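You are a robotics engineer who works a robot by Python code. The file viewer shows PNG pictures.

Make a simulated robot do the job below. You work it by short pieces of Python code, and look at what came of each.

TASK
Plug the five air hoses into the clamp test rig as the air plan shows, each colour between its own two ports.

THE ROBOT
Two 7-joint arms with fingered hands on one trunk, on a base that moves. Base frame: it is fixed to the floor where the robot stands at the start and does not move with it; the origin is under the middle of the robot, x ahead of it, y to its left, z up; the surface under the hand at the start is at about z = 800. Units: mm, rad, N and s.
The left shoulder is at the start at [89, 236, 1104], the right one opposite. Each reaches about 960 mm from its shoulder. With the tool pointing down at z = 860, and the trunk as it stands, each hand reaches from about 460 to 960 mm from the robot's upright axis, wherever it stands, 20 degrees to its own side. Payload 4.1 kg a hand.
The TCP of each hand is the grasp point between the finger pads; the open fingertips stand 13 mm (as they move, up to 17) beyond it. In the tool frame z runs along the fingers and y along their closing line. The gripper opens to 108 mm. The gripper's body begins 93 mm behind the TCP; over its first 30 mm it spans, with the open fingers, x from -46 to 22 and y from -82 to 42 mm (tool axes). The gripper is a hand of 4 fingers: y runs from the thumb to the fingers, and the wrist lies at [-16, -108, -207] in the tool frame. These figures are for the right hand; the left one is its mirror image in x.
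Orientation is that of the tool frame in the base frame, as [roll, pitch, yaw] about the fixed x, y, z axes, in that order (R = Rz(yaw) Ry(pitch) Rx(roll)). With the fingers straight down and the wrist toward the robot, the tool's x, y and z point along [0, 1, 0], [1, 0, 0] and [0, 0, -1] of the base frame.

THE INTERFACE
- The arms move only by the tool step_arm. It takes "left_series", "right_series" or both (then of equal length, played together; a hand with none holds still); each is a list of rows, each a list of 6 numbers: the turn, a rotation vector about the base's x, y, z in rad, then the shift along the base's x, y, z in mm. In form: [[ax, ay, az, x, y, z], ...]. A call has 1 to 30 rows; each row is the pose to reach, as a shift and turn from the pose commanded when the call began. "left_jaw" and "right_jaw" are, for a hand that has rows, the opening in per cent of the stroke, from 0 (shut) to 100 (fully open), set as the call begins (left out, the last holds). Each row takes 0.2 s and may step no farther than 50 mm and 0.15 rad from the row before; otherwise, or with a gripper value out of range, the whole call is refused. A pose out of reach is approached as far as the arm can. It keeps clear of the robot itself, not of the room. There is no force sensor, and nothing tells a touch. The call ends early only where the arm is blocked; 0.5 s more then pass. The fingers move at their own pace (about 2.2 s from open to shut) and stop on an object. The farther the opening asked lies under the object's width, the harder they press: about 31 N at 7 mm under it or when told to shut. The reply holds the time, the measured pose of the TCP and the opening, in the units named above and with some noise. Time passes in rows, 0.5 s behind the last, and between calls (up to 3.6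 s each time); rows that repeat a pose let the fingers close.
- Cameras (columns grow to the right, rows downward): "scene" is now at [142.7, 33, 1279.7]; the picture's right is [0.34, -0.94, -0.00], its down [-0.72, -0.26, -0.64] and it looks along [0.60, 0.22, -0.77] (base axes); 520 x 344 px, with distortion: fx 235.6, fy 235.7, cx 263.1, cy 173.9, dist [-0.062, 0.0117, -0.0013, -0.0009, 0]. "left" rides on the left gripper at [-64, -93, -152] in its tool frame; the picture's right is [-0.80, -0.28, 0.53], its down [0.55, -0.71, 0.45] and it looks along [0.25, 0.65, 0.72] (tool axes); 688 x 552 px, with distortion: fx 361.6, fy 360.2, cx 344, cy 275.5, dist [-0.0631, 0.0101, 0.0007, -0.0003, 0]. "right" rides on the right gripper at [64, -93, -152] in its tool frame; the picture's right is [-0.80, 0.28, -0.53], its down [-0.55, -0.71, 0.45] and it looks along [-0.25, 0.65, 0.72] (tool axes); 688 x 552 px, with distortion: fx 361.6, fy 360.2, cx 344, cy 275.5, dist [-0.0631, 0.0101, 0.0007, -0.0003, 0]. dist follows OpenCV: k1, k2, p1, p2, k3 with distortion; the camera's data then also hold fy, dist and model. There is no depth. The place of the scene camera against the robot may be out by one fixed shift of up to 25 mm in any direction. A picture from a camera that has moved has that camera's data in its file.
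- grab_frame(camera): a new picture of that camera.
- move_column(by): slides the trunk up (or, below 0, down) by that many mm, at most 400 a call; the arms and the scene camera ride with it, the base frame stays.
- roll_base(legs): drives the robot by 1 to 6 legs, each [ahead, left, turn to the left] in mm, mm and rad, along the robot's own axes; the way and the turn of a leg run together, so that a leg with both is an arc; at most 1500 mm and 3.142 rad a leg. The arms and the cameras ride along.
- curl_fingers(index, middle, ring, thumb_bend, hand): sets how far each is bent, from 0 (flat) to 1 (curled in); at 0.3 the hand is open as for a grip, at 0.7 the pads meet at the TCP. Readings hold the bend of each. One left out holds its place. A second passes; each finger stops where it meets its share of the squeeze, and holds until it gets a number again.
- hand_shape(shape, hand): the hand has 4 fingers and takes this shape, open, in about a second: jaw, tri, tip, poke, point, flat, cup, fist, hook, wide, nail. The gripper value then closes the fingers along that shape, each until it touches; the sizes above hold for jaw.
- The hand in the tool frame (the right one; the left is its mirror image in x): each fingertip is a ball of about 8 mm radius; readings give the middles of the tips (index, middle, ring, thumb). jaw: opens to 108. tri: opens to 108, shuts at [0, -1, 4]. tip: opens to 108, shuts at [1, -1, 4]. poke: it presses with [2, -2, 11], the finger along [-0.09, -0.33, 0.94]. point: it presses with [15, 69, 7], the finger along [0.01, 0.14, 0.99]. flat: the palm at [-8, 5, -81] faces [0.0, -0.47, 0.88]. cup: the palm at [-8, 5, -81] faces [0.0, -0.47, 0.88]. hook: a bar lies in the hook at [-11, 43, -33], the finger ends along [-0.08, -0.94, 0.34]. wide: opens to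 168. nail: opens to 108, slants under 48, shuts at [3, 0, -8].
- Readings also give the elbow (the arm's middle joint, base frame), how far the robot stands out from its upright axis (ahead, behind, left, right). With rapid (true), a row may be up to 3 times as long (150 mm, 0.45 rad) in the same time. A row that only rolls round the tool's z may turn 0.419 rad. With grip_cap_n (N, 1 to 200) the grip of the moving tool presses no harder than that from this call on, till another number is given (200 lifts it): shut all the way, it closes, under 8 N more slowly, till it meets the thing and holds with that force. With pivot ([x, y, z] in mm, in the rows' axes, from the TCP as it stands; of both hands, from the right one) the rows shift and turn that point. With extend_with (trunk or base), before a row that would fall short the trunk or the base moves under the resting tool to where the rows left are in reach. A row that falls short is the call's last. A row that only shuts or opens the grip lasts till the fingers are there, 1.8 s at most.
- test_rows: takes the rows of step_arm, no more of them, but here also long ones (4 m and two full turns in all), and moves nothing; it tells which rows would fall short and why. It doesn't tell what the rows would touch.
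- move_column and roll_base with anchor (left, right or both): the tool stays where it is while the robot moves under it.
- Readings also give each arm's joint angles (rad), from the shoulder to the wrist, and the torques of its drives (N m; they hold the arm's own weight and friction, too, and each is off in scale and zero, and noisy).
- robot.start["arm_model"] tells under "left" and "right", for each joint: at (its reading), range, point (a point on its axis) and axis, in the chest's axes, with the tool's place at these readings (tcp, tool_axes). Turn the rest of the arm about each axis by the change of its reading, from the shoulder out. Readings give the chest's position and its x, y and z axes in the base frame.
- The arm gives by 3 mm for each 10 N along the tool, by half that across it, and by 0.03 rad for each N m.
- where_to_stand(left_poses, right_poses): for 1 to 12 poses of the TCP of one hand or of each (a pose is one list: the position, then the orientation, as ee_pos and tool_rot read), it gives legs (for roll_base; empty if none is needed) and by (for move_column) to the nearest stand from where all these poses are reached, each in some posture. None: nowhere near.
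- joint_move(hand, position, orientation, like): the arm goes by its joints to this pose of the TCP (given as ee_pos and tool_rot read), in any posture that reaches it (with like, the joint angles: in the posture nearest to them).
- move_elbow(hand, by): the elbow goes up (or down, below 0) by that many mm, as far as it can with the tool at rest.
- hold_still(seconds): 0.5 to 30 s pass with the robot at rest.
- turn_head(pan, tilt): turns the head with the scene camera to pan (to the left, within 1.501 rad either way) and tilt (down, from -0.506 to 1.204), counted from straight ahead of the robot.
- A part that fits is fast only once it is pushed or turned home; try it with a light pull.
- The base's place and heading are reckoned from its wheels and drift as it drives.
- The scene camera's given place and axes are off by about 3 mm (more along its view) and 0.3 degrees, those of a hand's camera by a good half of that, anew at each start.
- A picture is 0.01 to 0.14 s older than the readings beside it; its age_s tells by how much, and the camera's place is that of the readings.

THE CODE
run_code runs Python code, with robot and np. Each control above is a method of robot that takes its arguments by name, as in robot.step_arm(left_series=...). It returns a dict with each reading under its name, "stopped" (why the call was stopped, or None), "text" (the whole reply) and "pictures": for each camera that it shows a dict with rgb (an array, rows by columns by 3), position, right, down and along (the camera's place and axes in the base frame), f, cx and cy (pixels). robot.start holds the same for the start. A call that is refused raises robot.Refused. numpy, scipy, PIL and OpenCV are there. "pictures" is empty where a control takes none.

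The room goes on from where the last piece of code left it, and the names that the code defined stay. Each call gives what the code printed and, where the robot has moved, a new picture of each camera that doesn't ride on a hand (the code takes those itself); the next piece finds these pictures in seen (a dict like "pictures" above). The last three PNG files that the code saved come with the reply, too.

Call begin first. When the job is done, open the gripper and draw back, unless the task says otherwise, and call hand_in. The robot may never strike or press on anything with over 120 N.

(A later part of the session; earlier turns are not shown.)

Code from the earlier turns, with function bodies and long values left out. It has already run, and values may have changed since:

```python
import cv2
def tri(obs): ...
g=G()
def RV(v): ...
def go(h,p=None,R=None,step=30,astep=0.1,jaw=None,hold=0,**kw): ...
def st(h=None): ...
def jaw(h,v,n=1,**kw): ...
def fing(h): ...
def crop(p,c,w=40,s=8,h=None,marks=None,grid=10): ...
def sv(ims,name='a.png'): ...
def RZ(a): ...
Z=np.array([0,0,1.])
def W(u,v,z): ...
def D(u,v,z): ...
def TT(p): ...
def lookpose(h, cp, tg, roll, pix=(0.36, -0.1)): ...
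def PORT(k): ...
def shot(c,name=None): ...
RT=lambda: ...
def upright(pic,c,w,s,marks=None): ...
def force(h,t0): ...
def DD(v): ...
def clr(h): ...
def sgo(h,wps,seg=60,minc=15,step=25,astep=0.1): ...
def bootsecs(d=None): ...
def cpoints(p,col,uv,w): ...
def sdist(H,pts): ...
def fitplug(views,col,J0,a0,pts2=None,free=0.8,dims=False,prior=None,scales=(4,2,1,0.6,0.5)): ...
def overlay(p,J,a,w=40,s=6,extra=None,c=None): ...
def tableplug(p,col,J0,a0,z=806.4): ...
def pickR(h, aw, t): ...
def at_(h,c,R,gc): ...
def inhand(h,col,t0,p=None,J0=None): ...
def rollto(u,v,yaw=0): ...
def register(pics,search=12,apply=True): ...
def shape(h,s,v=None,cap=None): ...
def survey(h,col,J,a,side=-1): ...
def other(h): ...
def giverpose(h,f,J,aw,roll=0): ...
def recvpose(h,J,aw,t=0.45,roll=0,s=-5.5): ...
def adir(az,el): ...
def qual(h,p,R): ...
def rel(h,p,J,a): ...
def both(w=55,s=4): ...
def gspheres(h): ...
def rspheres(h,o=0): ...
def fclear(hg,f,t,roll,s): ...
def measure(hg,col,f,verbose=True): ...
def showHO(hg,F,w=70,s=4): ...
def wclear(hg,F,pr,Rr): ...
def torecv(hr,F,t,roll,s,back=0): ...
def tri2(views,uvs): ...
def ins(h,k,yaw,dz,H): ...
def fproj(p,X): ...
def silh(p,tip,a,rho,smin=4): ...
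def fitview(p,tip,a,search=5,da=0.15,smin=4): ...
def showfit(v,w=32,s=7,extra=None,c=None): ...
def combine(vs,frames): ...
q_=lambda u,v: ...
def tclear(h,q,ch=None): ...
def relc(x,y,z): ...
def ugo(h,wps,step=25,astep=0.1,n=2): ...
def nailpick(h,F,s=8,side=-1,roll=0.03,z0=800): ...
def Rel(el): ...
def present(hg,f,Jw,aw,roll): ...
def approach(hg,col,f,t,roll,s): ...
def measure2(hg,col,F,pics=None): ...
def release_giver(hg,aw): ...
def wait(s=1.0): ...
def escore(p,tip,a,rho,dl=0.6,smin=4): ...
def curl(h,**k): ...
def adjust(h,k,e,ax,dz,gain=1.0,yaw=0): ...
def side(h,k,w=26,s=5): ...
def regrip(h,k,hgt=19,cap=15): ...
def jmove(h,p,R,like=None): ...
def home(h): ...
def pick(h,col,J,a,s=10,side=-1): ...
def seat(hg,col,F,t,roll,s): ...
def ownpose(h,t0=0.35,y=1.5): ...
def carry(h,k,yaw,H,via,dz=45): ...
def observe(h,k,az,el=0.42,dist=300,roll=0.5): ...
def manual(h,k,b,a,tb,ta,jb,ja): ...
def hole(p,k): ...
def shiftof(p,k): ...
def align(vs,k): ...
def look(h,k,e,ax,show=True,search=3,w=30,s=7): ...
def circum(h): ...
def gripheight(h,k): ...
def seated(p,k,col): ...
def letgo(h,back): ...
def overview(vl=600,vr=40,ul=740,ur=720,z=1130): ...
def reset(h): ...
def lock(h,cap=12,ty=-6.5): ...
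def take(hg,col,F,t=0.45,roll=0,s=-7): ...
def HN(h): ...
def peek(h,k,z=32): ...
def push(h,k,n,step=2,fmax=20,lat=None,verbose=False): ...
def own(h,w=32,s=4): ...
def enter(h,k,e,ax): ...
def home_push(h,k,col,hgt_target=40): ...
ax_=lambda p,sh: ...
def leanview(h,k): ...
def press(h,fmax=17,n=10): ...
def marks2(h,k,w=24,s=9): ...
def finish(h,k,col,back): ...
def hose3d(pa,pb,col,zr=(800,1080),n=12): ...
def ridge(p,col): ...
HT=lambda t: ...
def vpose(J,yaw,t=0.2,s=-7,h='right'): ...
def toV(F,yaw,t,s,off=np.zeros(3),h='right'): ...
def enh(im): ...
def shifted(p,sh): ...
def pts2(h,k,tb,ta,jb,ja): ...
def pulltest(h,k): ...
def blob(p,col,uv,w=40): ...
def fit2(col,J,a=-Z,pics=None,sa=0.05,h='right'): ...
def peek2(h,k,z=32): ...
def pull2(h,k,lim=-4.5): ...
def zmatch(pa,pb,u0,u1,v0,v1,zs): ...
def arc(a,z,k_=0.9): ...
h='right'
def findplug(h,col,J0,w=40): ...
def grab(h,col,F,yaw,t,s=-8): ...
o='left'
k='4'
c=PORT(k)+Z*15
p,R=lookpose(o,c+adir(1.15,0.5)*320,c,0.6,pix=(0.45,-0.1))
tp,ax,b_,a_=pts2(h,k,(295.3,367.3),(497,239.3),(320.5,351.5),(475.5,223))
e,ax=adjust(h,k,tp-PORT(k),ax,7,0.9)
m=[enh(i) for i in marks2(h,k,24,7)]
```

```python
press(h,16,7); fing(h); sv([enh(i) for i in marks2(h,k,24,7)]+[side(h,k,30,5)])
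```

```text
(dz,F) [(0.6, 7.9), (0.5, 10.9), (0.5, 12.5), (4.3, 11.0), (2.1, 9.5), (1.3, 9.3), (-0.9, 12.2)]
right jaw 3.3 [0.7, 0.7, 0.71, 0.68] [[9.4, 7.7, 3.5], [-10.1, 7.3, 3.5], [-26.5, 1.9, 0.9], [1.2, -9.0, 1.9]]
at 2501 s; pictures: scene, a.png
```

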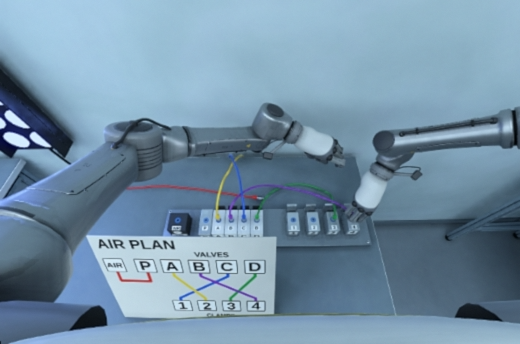

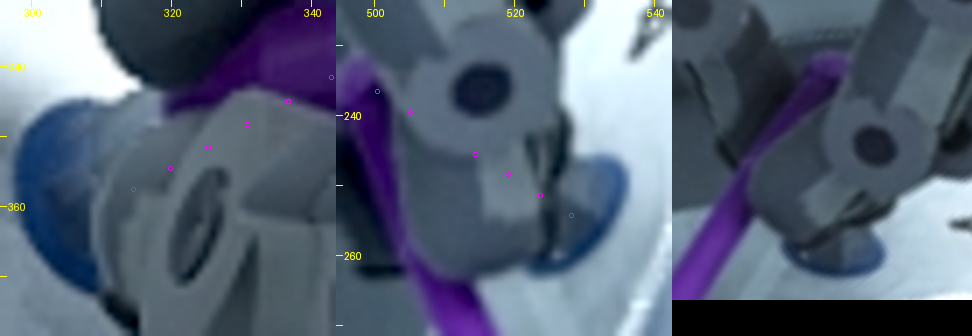

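```python
def finish2(h,k,col,back,op=24):
    for i in range(5):
        go(h,g.cmd[h][0]+Z*2,hold=1); wait(0.5); Fz=force(h,g.t0)[2]
        if Fz<2.5: break
    i1=side(h,k,30,4); i2=pull2(h,k)
    go(h,g.cmd[h][0]-Z*2); jaw(h,op,4); wait(0.5); p0=g.cmd[h][0]
    print(sgo(h,[(p0+Z*50,None),(p0+back*0.3+Z*130,None),(p0+back+Z*210,None)],step=10)); wait(1)
    p=shot(other(h)); print('seated',seated(p,k,col)); sv([enh(i1),enh(i2),enh(upright(p,PORT(k)+Z*16,30,6)),cv2.resize(p['rgb'],None,fx=.7,fy=.7,interpolation=cv2.INTER_AREA)])
finish2(h,k,'purple',D(20,-100,0)); g.done.append('4')
```

```text
pull [-2.3, -5.6]
True
seated (16.1, 59)
at 2518 s; pictures: scene, a.png
```

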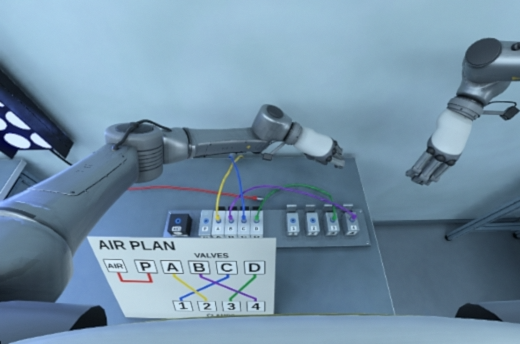

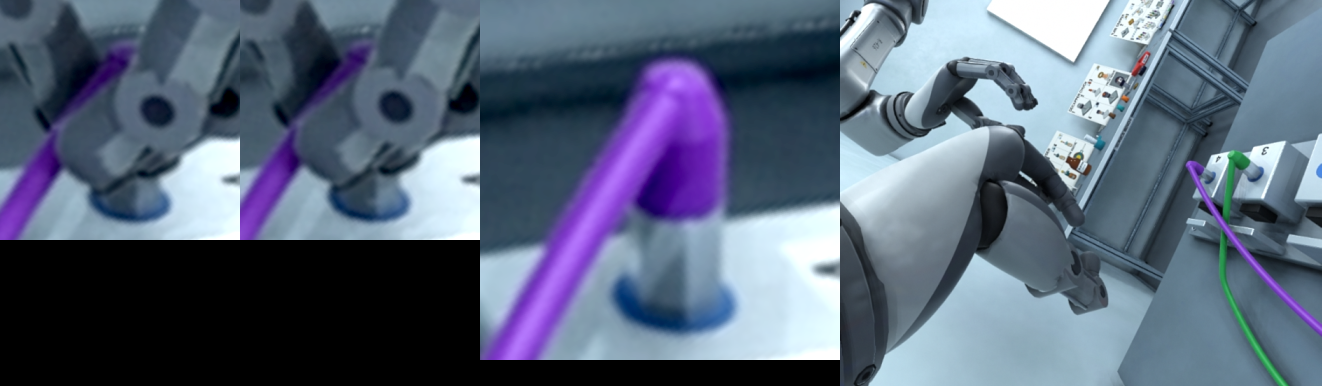

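```python
o='left'; print(sgo(o,[(g.cmd[o][0]+D(-10,60,130),None),(W(700,330,1160),None)])); reset(o)
h='right'; print(sgo(h,[(W(670,-260,1160),None)])); reset(h)
shape('left','tip',20,12); shape('right','tip',20,12)
Ry_=RZ(1.6)@RT()
print(sgo(h,[(W(760,-50,1120),RZ(0.8)@RT()),(W(800,110,1060),Ry_)])); wait(1); b1=shot(h)
print(sgo(h,[(W(800,215,1060),Ry_)])); wait(1); b2=shot(h); print(clr(h))
for col in ('blue','yellow','purple'):
    P_=hose3d(b2,b1,col,n=18,zr=(800,960)); P_=P_[P_[:,3]<45]; print(col); print(np.round(P_[np.argsort(P_[:,0])]))
sv([b1['rgb'],b2['rgb']])
```

```text
True
left [ 769.5  432.8 1125.6] [3.043 0.002 1.452] w 23.6 q [ 0.937  1.747 -1.543  2.349  0.298 -0.705  1.592] elb [427.6, 684.2, 1474.2] err [ 0.24 -0.45  0.5 ] [-0.002  0.002 -0.001]
True
right [ 674.5 -361.7 1126. ] [3.045 0.001 1.459] w 24.5 q [ 0.969  1.737 -1.557  2.347  0.323 -0.707  1.567] elb [281.8, -524.3, 1467.1] err [-0.39  -0.695 -1.   ] [-0.001  0.003  0.006]
True
True
[262.  41.]
blue
[[604. 200. 871.  40.]
 [634. 190. 928.  15.]
 [643. 191. 932.  14.]
 [647. 176. 954.  13.]
 [652. 193. 935.  15.]
 [660. 195. 935.  14.]
 [668. 197. 935.  20.]
 [677. 197. 938.  16.]
 [685. 199. 935.  16.]
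 [693. 201. 935.  18.]
 [702. 201. 934.  15.]
 [711. 204. 932.  15.]
 [720. 204. 932.  14.]
 [729. 208. 927.  15.]
 [738. 211. 923.  12.]
 [748. 212. 922.  15.]
 [759. 216. 916.  15.]
 [770. 218. 912.  15.]
 [782. 222. 908.  16.]
 [795. 227. 899.  16.]
 [809. 232. 891.  16.]
 [823. 236. 884.  18.]
 [840. 242. 872.  20.]
 [856. 245. 864.  22.]
 [875. 249. 849.  23.]]
yellow
[[634. 269. 924.  19.]
 [645. 268. 927.  17.]
 [657. 263. 935.  18.]
 [667. 261. 936.  17.]
 [675. 262. 933.  15.]
 [685. 262. 930.  15.]
 [694. 259. 932.  17.]
 [704. 257. 930.  16.]
 [713. 256. 928.  17.]
 [723. 256. 923.  17.]
 [733. 253. 920.  17.]
 [743. 252. 914.  20.]
 [753. 248. 912.  18.]
 [763. 244. 909.  18.]
 [774. 245. 900.  18.]
 [785. 242. 897.  18.]
 [796. 239. 894.  17.]
 [830. 234. 874.  22.]
 [843. 231. 865.  26.]
 [857. 226. 857.  27.]
 [870. 221. 848.  30.]]
purple
[[635. 220. 933.  16.]
 [644. 215. 933.  16.]
 [653. 208. 934.  15.]
 [662. 202. 936.  12.]
 [672. 192. 929.  18.]
 [679. 186. 924.  21.]
 [686. 179. 919.  20.]
 [693. 170. 919.  23.]
 [699. 161. 916.  22.]
 [705. 154. 904.  27.]
 [709. 146. 907.  29.]
 [713. 138. 901.  32.]
 [716. 130. 893.  34.]
 [720. 122. 892.  31.]]
at 2561 s; pictures: scene, a.png
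```

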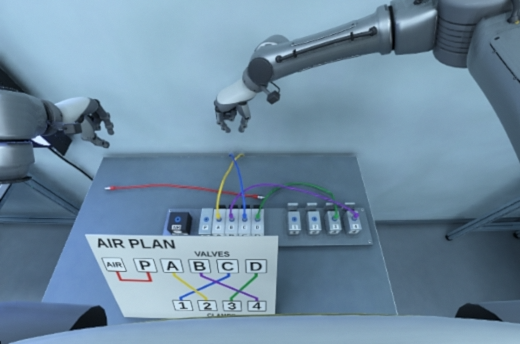

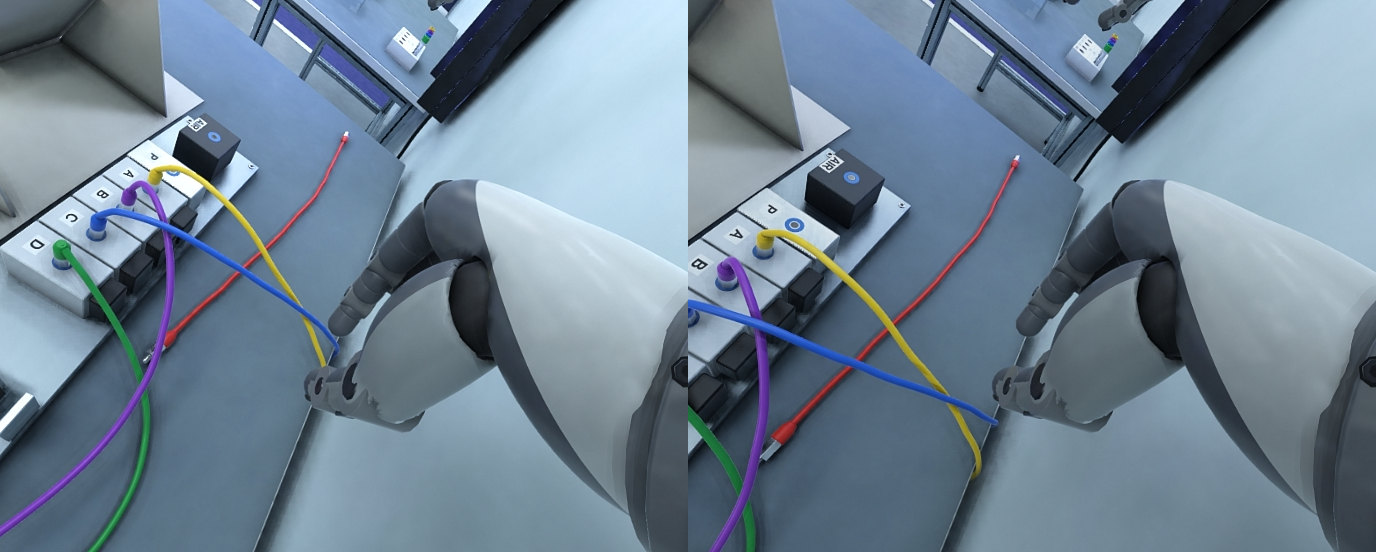

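```python
jaw(h,14,3,grip_cap_n=12); Ry_=RZ(1.82)@RT(); c=W(766,217,0)*[1,1,0]
print(sgo(h,[(c+Z*980,Ry_),(c+Z*916,Ry_)],step=8)); wait(0.8); i0=crop(shot(h),(320,340),55,3)
jaw(h,0,5,grip_cap_n=12); wait(0.7); fing(h); i1=crop(shot(h),(320,340),55,3)
sgo(h,[(W(755,208,950),None)],step=6); wait(0.5); fing(h); i2=crop(shot(h),(320,340),55,3); sv([i0,i1,i2])
o='left'; c=W(800,120,880); p,R=lookpose(o,c+adir(1.75,0.5)*520,c,0.3,pix=(0.45,-0.1)); print(np.round(TT(p)),qual(o,p,R))
print(sgo(o,[(p,R)],step=20)); wait(0.8); sv(shot(o)['rgb'],'b.png'); print(clr(o))
```

```text
True
right tip 0.0 [0.66, 1.0, 1.0, 0.7] [[9.3, 6.5, 6.5], [-11.2, -3.6, -64.1], [-26.7, -4.4, -70.7], [1.0, -8.0, 4.8]]
right tip 0.0 [0.66, 1.0, 1.0, 0.7] [[9.2, 6.2, 6.0], [-11.2, -3.6, -64.1], [-26.7, -4.4, -70.7], [1.0, -8.0, 4.8]]
[ 834.  440. 1051.] m 0.26 clr [195.  40.] q [ 0.7   1.17 -1.14  1.25 -0.28  0.9   1.1 ]
True
[203.  42.]
at 2582 s; pictures: scene, a.png, b.png
```

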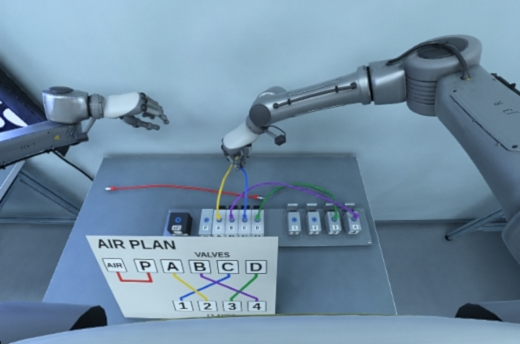

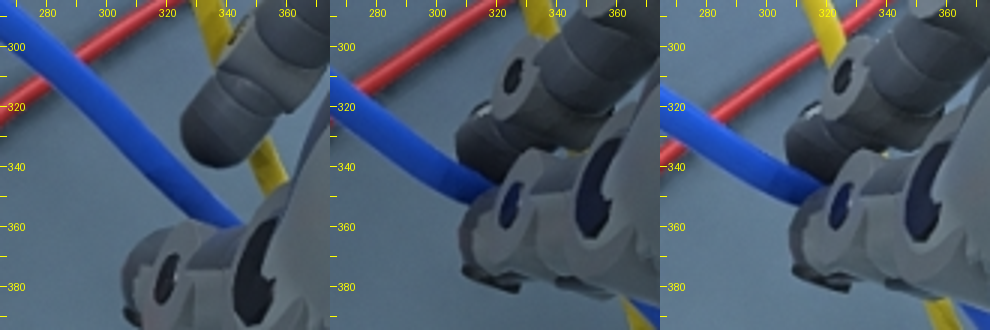

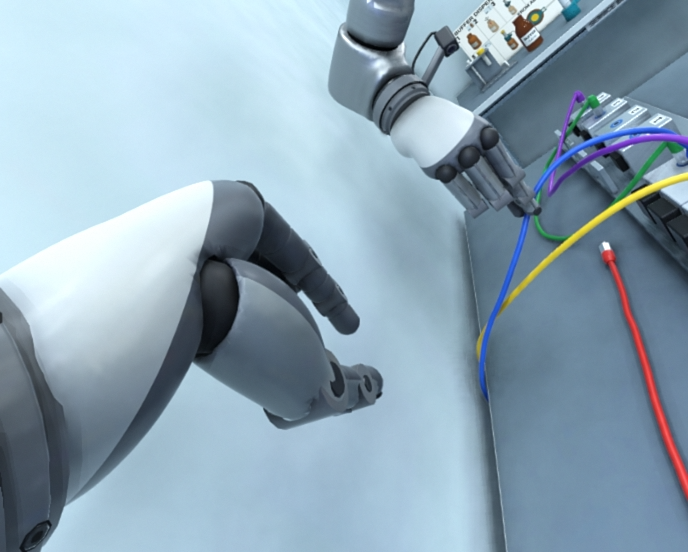

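```python
ims=[]
for P_,yw in (((725,175,1005),1.3),((700,115,1015),0.7),((695,70,975),0.1)):
    print(sgo(h,[(W(*P_),RZ(yw)@RT())],step=6,astep=0.05),np.linalg.norm(W(*P_)-PORT('C')-Z*35)); wait(0.8); ims.append(shot('left')['rgb'][50:500,350:]); fing(h)
sv(ims+[shot(h)['rgb']]); st(h)
```

```text
True 161.22779167082402
right tip 0.0 [0.67, 1.0, 1.0, 0.7] [[5.9, 6.2, 5.2], [-11.2, -3.6, -64.1], [-26.7, -4.4, -70.7], [1.3, -6.3, 4.5]]
True 168.4738004320265
right tip 0.0 [0.68, 1.0, 1.0, 0.7] [[1.6, 6.0, 5.1], [-11.2, -3.6, -64.1], [-26.7, -4.4, -70.7], [0.9, -5.7, 4.6]]
True 168.45529644606026
right tip 0.0 [0.68, 1.0, 1.0, 0.7] [[1.6, 6.0, 5.1], [-11.2, -3.6, -64.1], [-26.7, -4.4, -70.7], [0.9, -5.7, 4.6]]
right [697.2  -9.5 974.9] [-3.137 -0.001  1.553] w 0.0 q [ 0.876  0.677 -1.518  2.192  0.222 -1.518  1.681] elb [517.8, -359.3, 1199.6] err [ 0.667 -0.165 -0.1  ] [0.001 0.005 0.   ]
at 2596 s; pictures: scene, a.png
```

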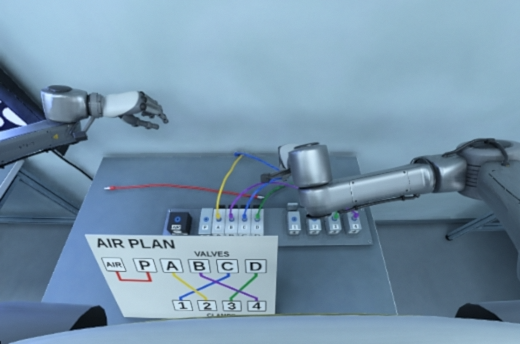

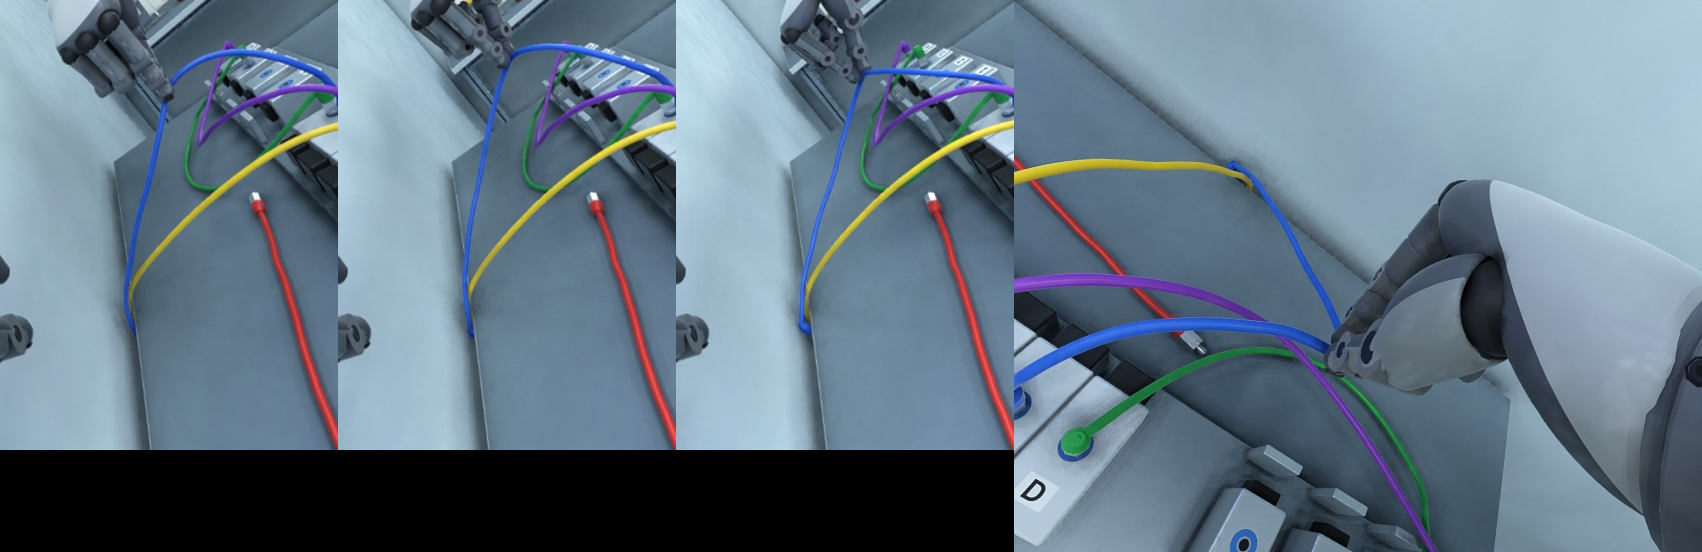

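```python
ims=[]
for P_,yw in (((680,90,1015),0.2),((660,105,1045),0.2)):
    print(sgo(h,[(W(*P_),RZ(yw)@RT())],step=4,astep=0.05),np.linalg.norm(W(*P_)-PORT('C')-Z*35)); wait(1.2); ims.append(shot('left')['rgb'][0:450,350:]); fing(h)
sv(ims+[shot(h)['rgb']]); st(h)
```

```text
True 171.55226616324103
right tip 0.0 [0.68, 1.0, 1.0, 0.7] [[2.4, 5.1, 5.4], [-11.2, -3.6, -64.1], [-26.7, -4.4, -70.7], [0.9, -5.7, 4.6]]
True 179.25101079074446
right tip 0.0 [0.68, 1.0, 1.0, 0.7] [[2.4, 5.1, 5.4], [-11.2, -3.6, -64.1], [-26.7, -4.4, -70.7], [0.9, -5.7, 4.6]]
right [ 666.2   30.2 1045.4] [3.139 0.    1.656] w 0.0 q [ 0.97   0.628 -1.478  2.367  0.325 -1.677  1.66 ] elb [552.2, -335.6, 1222.1] err [0.293 0.65  0.4  ] [ 0.    -0.003  0.003]
at 2604 s; pictures: scene, a.png
```

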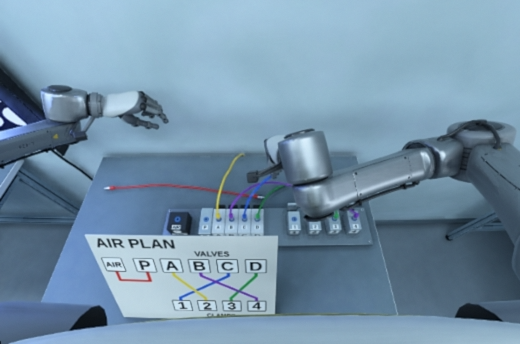

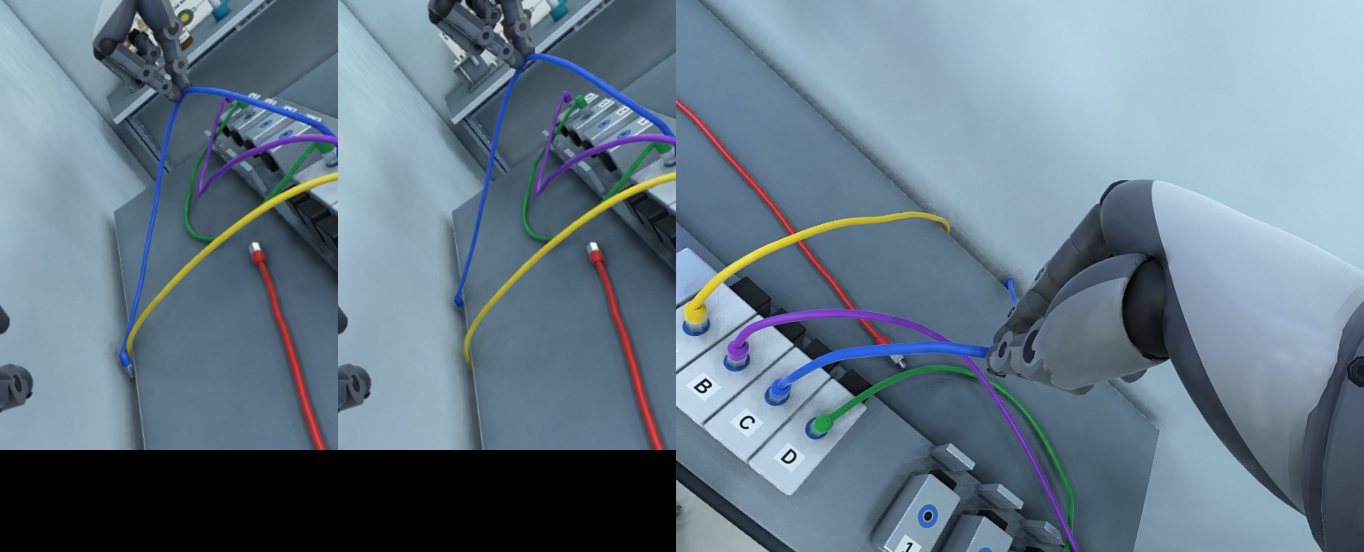

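```python
a0=shot('left'); o='left'; jaw(o,22,3,grip_cap_n=12)
Rl_=RZ(-1.6)@RT(); print(qual(o,W(790,260,1020),Rl_),qual(o,W(790,112,925),Rl_))
print(sgo(o,[(W(790,300,1030),Rl_)],step=15)); wait(1); a1=shot(o)
print(sgo(o,[(W(795,190,985),Rl_)],step=12)); wait(1); a2=shot(o); print(clr(o)); st(o)
for pa_,pb_ in ((a2,a1),(a2,a0)):
    P_=hose3d(pa_,pb_,'blue',n=18,zr=(800,1060)); P_=P_[(P_[:,3]<45)&(P_[:,0]>690)]; print(np.round(P_[np.argsort(P_[:,0])]))
sv([a1['rgb'],a2['rgb']])
```

```text
m 0.83 clr [235.  48.] q [ 1.28  0.96 -1.74  1.44 -0.74  0.7   1.73] m 0.69 clr [210.  48.] q [ 1.28  0.56 -1.88  1.21 -0.64  0.51  1.76]
True
True
[223.  48.]
left [809.3  96.9 984.6] [ 3.136 -0.002 -0.143] w 22.8 q [ 1.267  0.796 -1.738  1.37  -0.794  0.627  1.827] elb [678.8, 459.0, 1340.1] err [-0.693 -1.128 -0.4  ] [-0.006 -0.001  0.004]
[]
[[ 690.  206. 1047.    7.]
 [ 692.  200. 1044.    7.]
 [ 693.   90. 1011.   15.]
 [ 699.   88. 1006.   16.]
 [ 706.   86. 1000.   16.]
 [ 712.   85.  994.   17.]
 [ 719.   83.  987.   17.]
 [ 727.   81.  979.   19.]
 [ 734.   80.  971.   17.]
 [ 743.   78.  961.   19.]
 [ 752.   77.  952.   20.]
 [ 760.   80.  943.   21.]
 [ 770.   80.  934.   22.]
 [ 781.   79.  923.   21.]
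 [ 791.   83.  914.   20.]
 [ 803.   84.  903.   23.]
 [ 815.   86.  891.   25.]
 [ 854.   90.  854.   25.]
 [ 869.   93.  841.   24.]]
at 2615 s; pictures: scene, a.png
```

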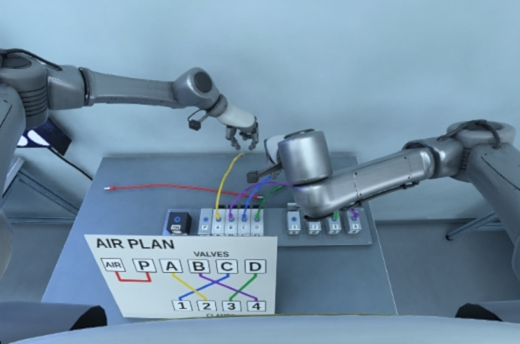

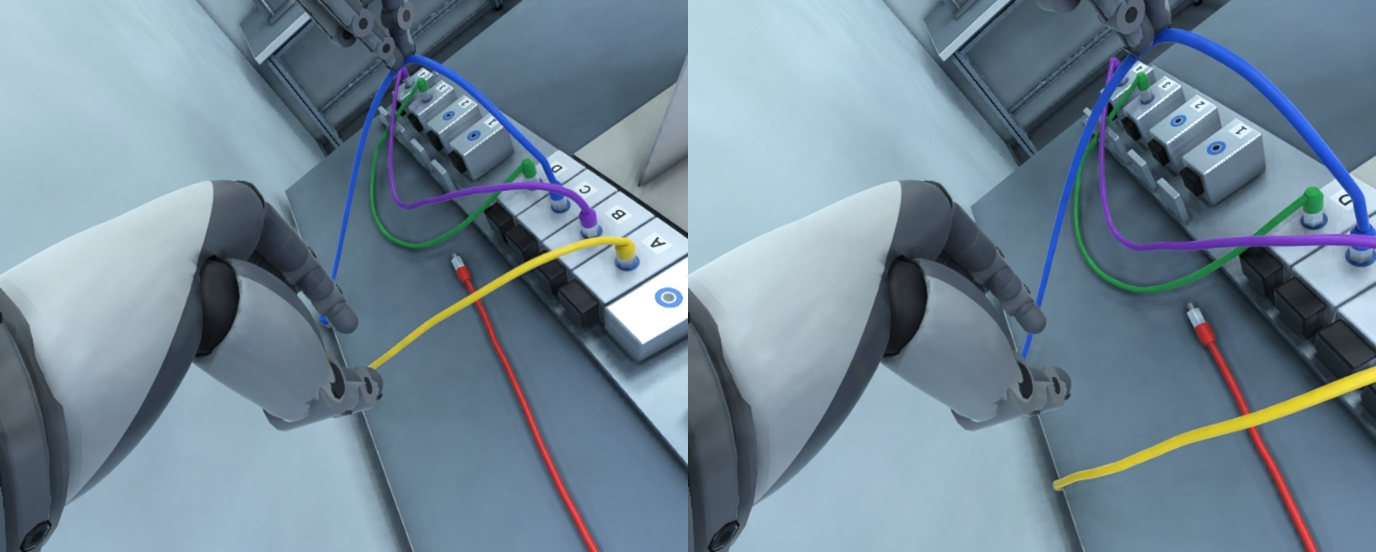

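```python
Rl_=RZ(-1.5)@RT(); c=W(795,83,0)*[1,1,0]
print(sgo(o,[(W(800,110,965),Rl_),(c+D(8,0,0)+Z*950,Rl_),(c+Z*913,Rl_)],step=8)); wait(0.8); i0=crop(shot(o),(365,340),55,3); print(clr(o))
jaw(o,0,6,grip_cap_n=11); wait(0.7); fing(o); i1=crop(shot(o),(365,340),55,3); sv([i0,i1,shot(o)['rgb']])
```

```text
True
[200.  56.]
left tip 0.0 [0.7, 1.0, 1.0, 0.7] [[-8.5, 3.3, 5.2], [9.1, -3.7, -63.0], [27.2, -5.9, -71.1], [-2.1, -3.3, 3.6]]
at 2625 s; pictures: scene, a.png
```

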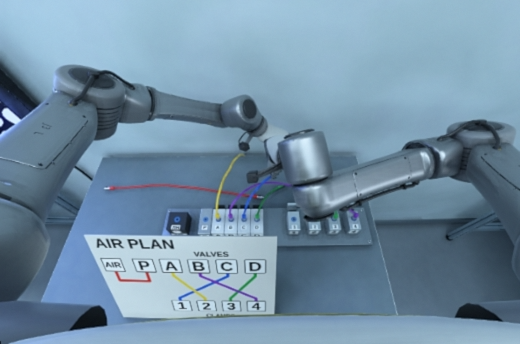

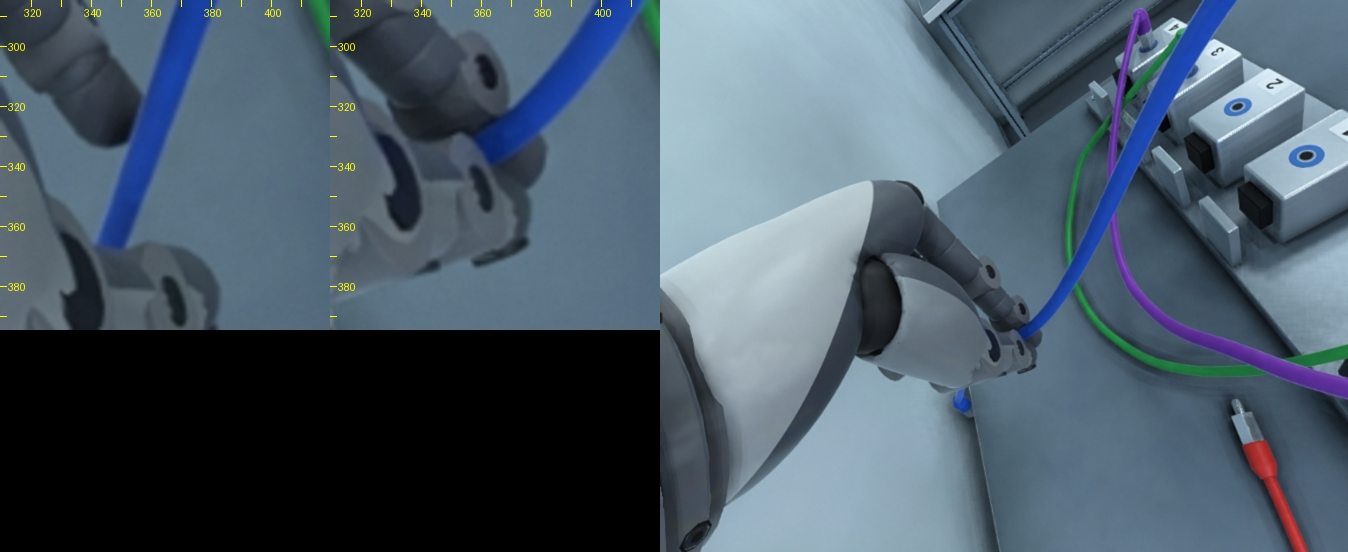

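```python
h='right'; jaw(h,36,5); wait(0.6)
print(sgo(h,[(g.cmd[h][0]+D(0,-5,45),RZ(0.5)@RT()),(W(690,-100,1130),RZ(0.7)@RT()),(W(700,-280,1120),RZ(0.7)@RT())],step=12)); wait(0.5); i0=shot(o)['rgb']
print(sgo(o,[(W(785,83,985),None),(W(740,50,1030),RZ(-2.1)@RT())],step=6,astep=0.05)); wait(1); fing(o)
sv([i0,shot(o)['rgb']]); sv(shot(h)['rgb'],'b.png')
```

```text
True
True
left tip 0.0 [0.7, 1.0, 1.0, 0.7] [[-8.5, 3.3, 5.2], [9.1, -3.7, -63.0], [27.2, -5.9, -71.1], [-2.3, -5.9, 4.2]]
at 2652 s; pictures: scene, a.png, b.png
```

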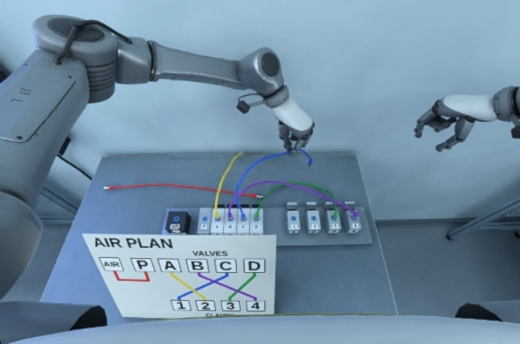

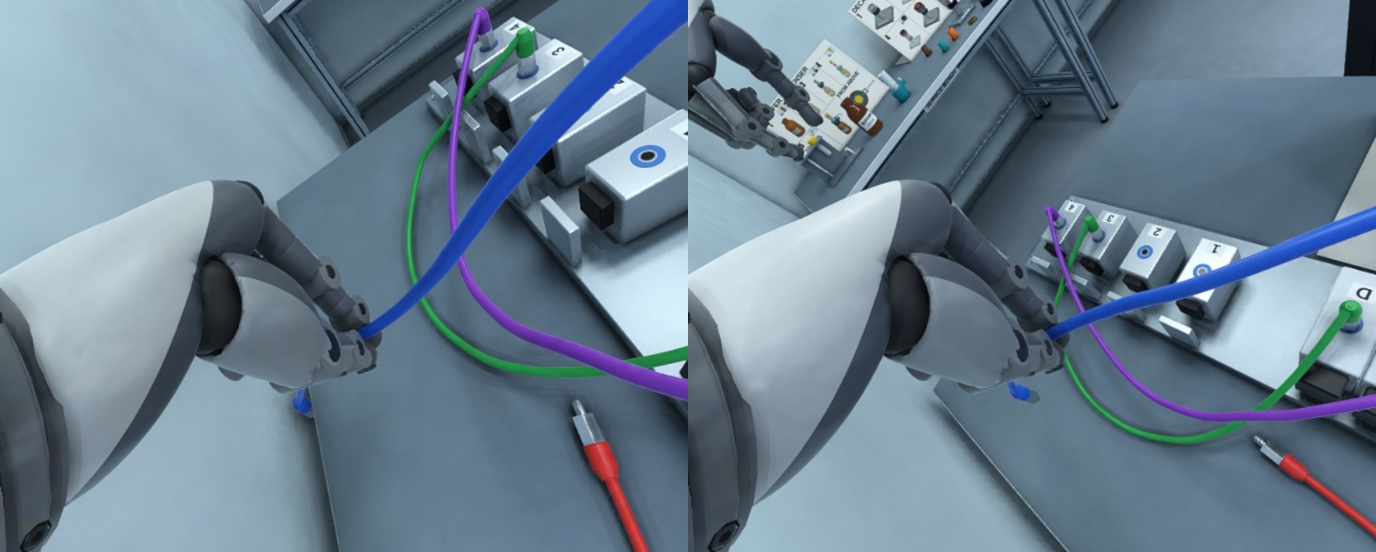

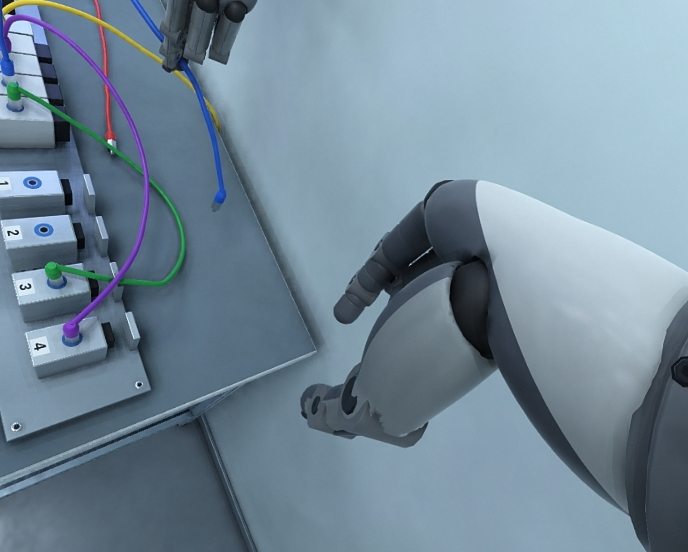

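```python
Rh=RZ(-2.85)@RT()@RV([0,0.25,0]); print(DD(Rh[:,2]),DD(Rh[:,0]),qual(o,W(668,-55,1070),Rh))
print(sgo(o,[(W(700,0,1055),RZ(-2.5)@RT()),(W(668,-55,1070),Rh)],step=8,astep=0.05)); fing(o); st(o)
h='right'; shape(h,'jaw',40); YAW=2.9; T_=0.3
wps=[vpose(W(690,-340+30*s_,1100-60*s_),YAW*s_,T_*s_,h=h) for s_ in (0.5,0.75,1)]
print(sgo(h,wps,step=20)); wait(1); st(h); print(clr(h),clr(o))
a=shot('left'); b=shot('right'); sv([a['rgb'],b['rgb']])
```

```text
[ 0.071 -0.237 -0.969] [ 0.279 -0.928  0.247] m 0.68 clr [206.  96.] q [ 1.47  0.28 -1.61  1.22 -0.81  1.13  1.13]
True
left tip 0.0 [0.7, 1.0, 1.0, 0.7] [[-8.5, 3.3, 5.2], [9.1, -3.7, -63.0], [27.2, -5.9, -71.1], [-2.3, -3.4, 4.4]]
left [ 656.4 -131.5 1069.9] [-3.14  -0.249 -1.398] w 0.0 q [ 1.471  0.284 -1.609  1.229 -0.815  1.127  1.141] elb [696.9, 246.4, 1348.7] err [ 1.426 -1.224 -0.1  ] [ 0.001 -0.001 -0.   ]
True
right [ 648.3 -388.4 1050.8] [ 3.134  0.301 -1.932] w 44.1 q [ 1.283  1.356 -1.588  1.618  2.302 -1.532 -2.66 ] elb [428.2, -488.9, 1420.2] err [-0.107 -0.511  0.265] [0.003 0.006 0.001]
[418.  75.] [203. 101.]
at 2673 s; pictures: scene, a.png
```

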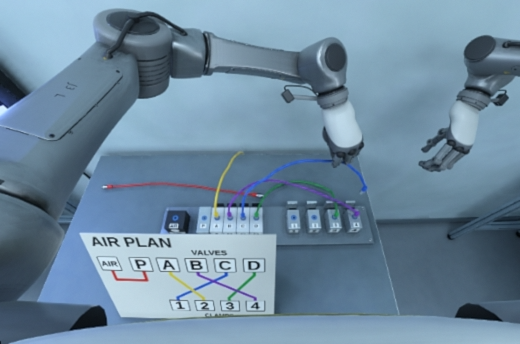

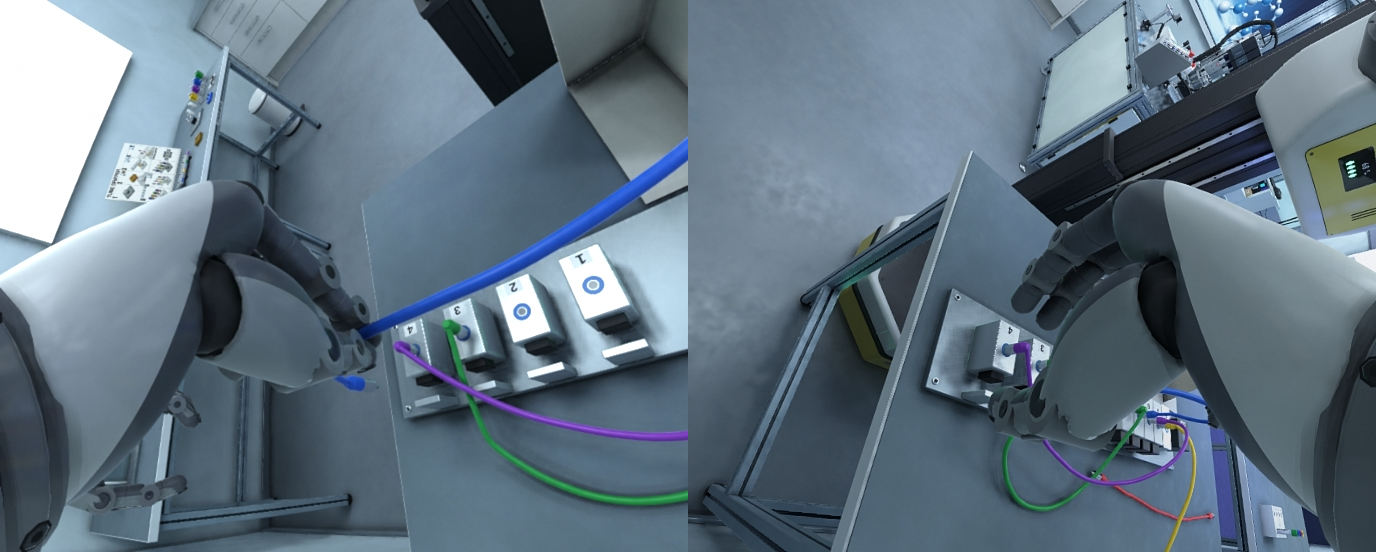

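```python
s_=shot('scene'); ssh=shiftof(s_,'2'); print(DD(ssh[0]),ssh[2])
X,r_=tri([(a,(356,383)),(shifted(s_,ssh[0]),blob(s_,'blue',(364,189),6)[0])]); print(TT(X),r_)
J0=X-Z*8
print(sgo(h,[vpose(J0+D(14,-55,55),YAW,T_,h=h)],step=12)); wait(1.2); print(clr(h))
F=findplug(h,'blue',J0,25)
```

```text
[-1.282 14.783 -3.926] ['2']
[ 652.164 -158.441  958.023] [array([-1.9,  1. ]), array([-0.6,  0.4])]
True
[319.  98.]
(array([333, 365]), np.float64(8.421467603727276)) (array([354, 383]), np.float64(6.455707094717274)) [ 651.463 -157.536  958.981] [array([-0. ,  0.1]), array([-0. , -0.1])]
[ 651.579 -158.263  951.516] [ 0.008 -0.016 -1.   ] [-0.527  0.175 -0.316] [78, 60]
at 2677 s; pictures: scene, a.png
```

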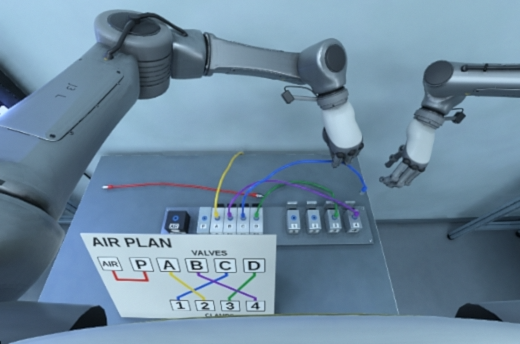

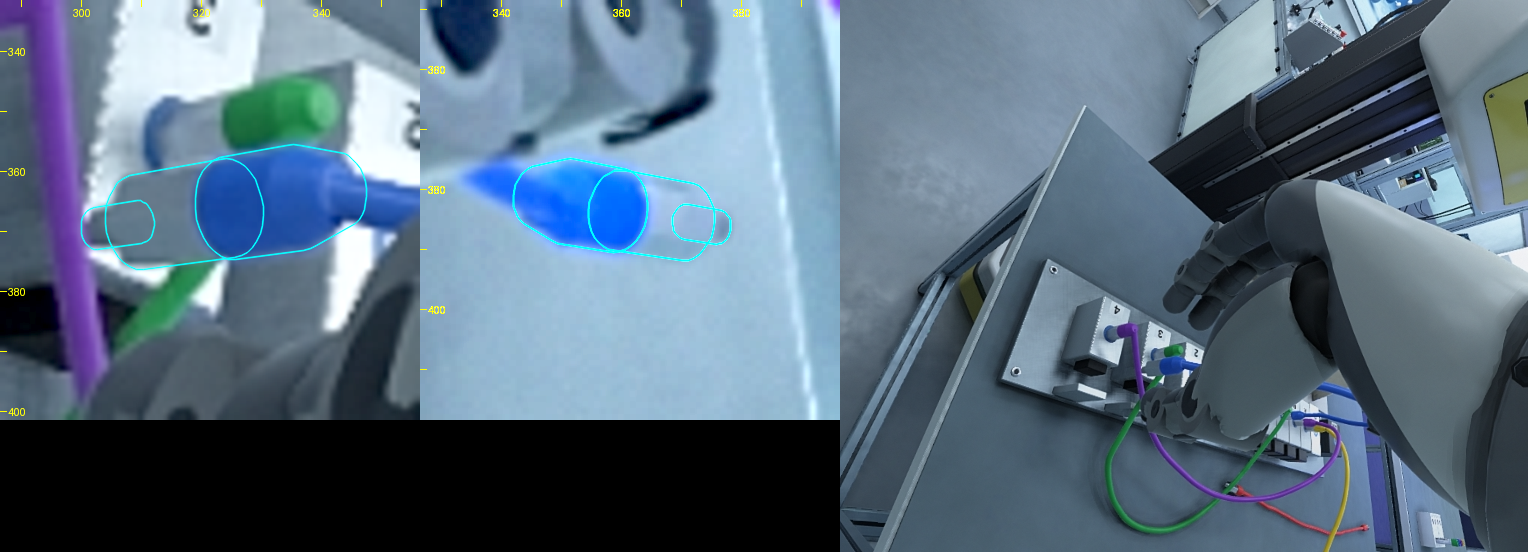

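```python
print(grab(h,'blue',F,YAW,T_))
```

```text
error [ 0.011 -0.64   0.557] [108]
right jaw 4.1 [0.7, 0.7, 0.71, 0.66] [[9.2, 8.2, 4.9], [-10.3, 5.5, 4.6], [-28.4, 1.6, 1.3], [-0.5, -13.0, 3.4]]
True
at 2688 s; pictures: scene, a.png
```

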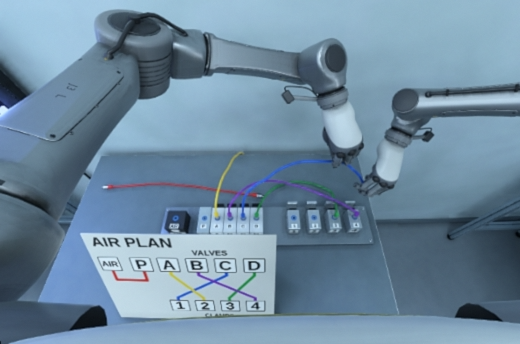

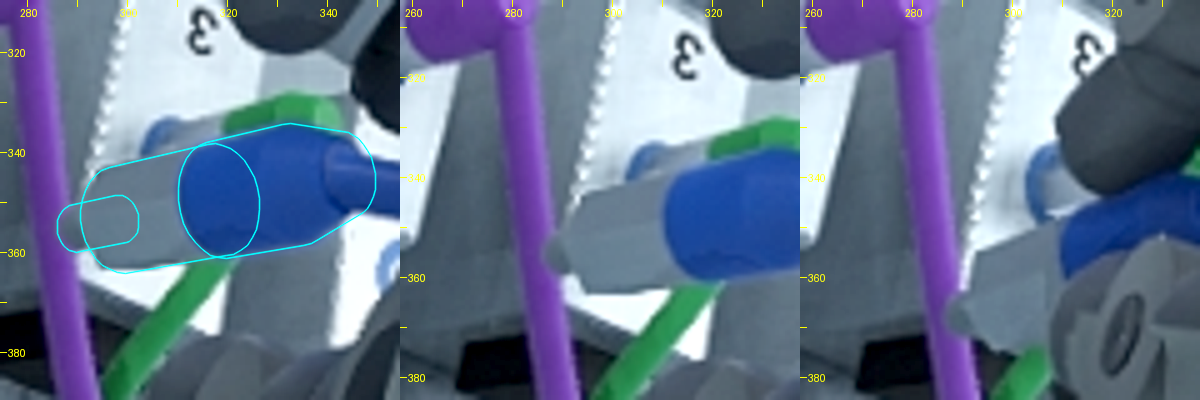

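```python
jaw(h,0,3,grip_cap_n=11); wait(0.5); fing(h)
o='left'; jaw(o,34,5); wait(0.4)
print(sgo(o,[(g.cmd[o][0]+D(0,15,50),None),(W(700,130,1160),RZ(-2.4)@RT()),(W(720,280,1130),RZ(-1.7)@RT())],step=12)); wait(0.3); fing(h)
k='1'; p,R=vpose(PORT(k)+Z*(25+32),2.5,0.12,-8,h=h); print(qual(h,p,R))
print(sgo(h,[(g.cmd[h][0]+D(-20,10,35),None),(p+D(0,-30,60),R),(p,R)],step=8,astep=0.05)); st(h); print(clr(h)); fing(h)
shape(o,'nail',22,5)
c=PORT(k)+Z*15; p,R=lookpose(o,c+adir(1.12,0.52)*320,c,0.6,pix=(0.45,-0.1)); print(np.round(TT(p)),qual(o,p,R))
print(sgo(o,[(p+D(-10,70,90),R),(p+Z*15,R)],step=15)); wait(1.2); print(clr(o)); peek2(h,k,35)
```

```text
right jaw 1.4 [0.7, 0.7, 0.71, 0.67] [[9.2, 5.3, 3.8], [-9.7, 5.0, 3.7], [-28.4, 1.6, 1.3], [0.8, -11.3, 3.8]]
True
right jaw 1.4 [0.7, 0.7, 0.71, 0.67] [[8.8, 5.8, 4.1], [-10.2, 5.2, 4.9], [-28.4, 1.6, 1.3], [0.8, -11.3, 3.8]]
m 0.46 clr [102. 167.] q [ 1.31  0.82 -1.8   2.05  1.91 -0.69 -1.42]
True
right [605.3 -36.4 932.6] [ 3.141  0.12  -2.332] w 1.4 q [ 1.319  0.838 -1.796  2.084  1.883 -0.684 -1.395] elb [572.9, -375.5, 1344.4] err [-0.732 -1.076  1.427] [ 0.     0.    -0.001]
[ 99. 172.]
right jaw 1.4 [0.7, 0.7, 0.71, 0.67] [[9.6, 5.5, 4.2], [-10.2, 5.2, 4.9], [-28.4, 1.6, 1.3], [0.8, -11.3, 3.8]]
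[736. 105. 978.] m 0.77 clr [105.  60.] q [ 0.92  0.68 -1.39  1.32 -0.54  0.92  0.85]
True
[119.  63.]
at 2726 s; pictures: scene, a.png, b.png
```

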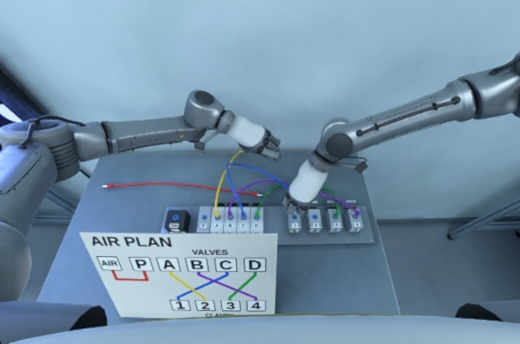

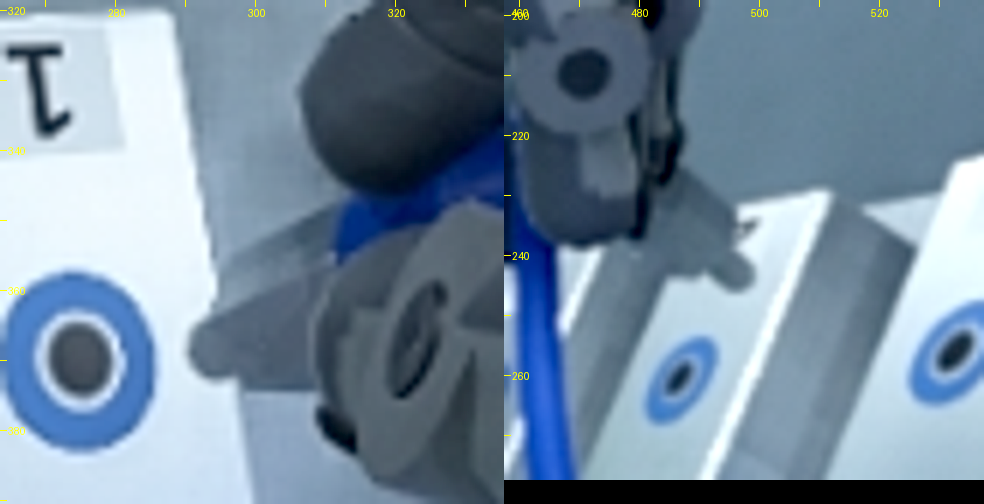

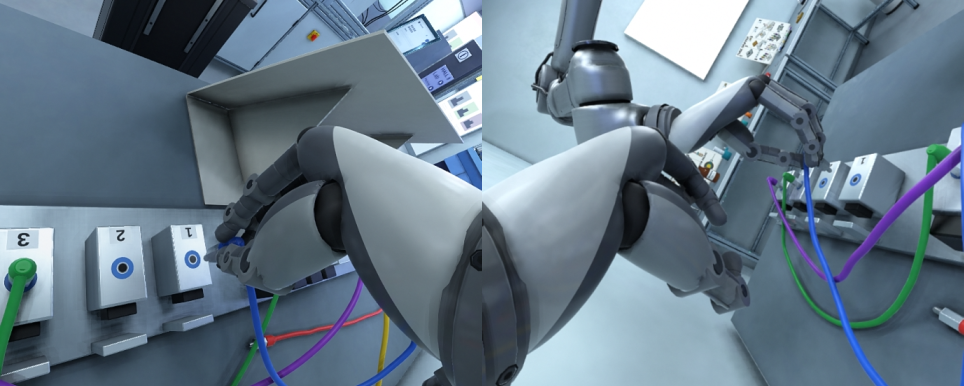

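```python
tp,ax,b_,a_=pts2(h,k,(292.3,369.8),(498.3,245),(319.5,356),(477.5,227.5))
sv([enh(overlay(b_,tp-ax*25,ax,30,7)),enh(overlay(a_,tp-ax*25,ax,30,7))],'b.png')
e,ax=adjust(h,k,tp-PORT(k),ax,7,0.9); sv([enh(i) for i in marks2(h,k)]); fing(h)
```

```text
tip [ 4.994 -6.388 30.235] [array([-0.,  0.]), array([ 0., -0.])] axis [ 0.093 -0.086 -0.992] [array([-0. ,  0.1]), array([ 0., -0.])] len 25.154873595456316
in tool [ 3.449 -4.214 37.703] [ 0.131 -0.123  0.984]
right jaw 1.6 [0.7, 0.7, 0.71, 0.67] [[9.6, 5.5, 4.2], [-10.2, 5.2, 4.9], [-28.4, 1.6, 1.3], [0.8, -11.3, 3.8]]
at 2729 s; pictures: scene, b.png, a.png
```

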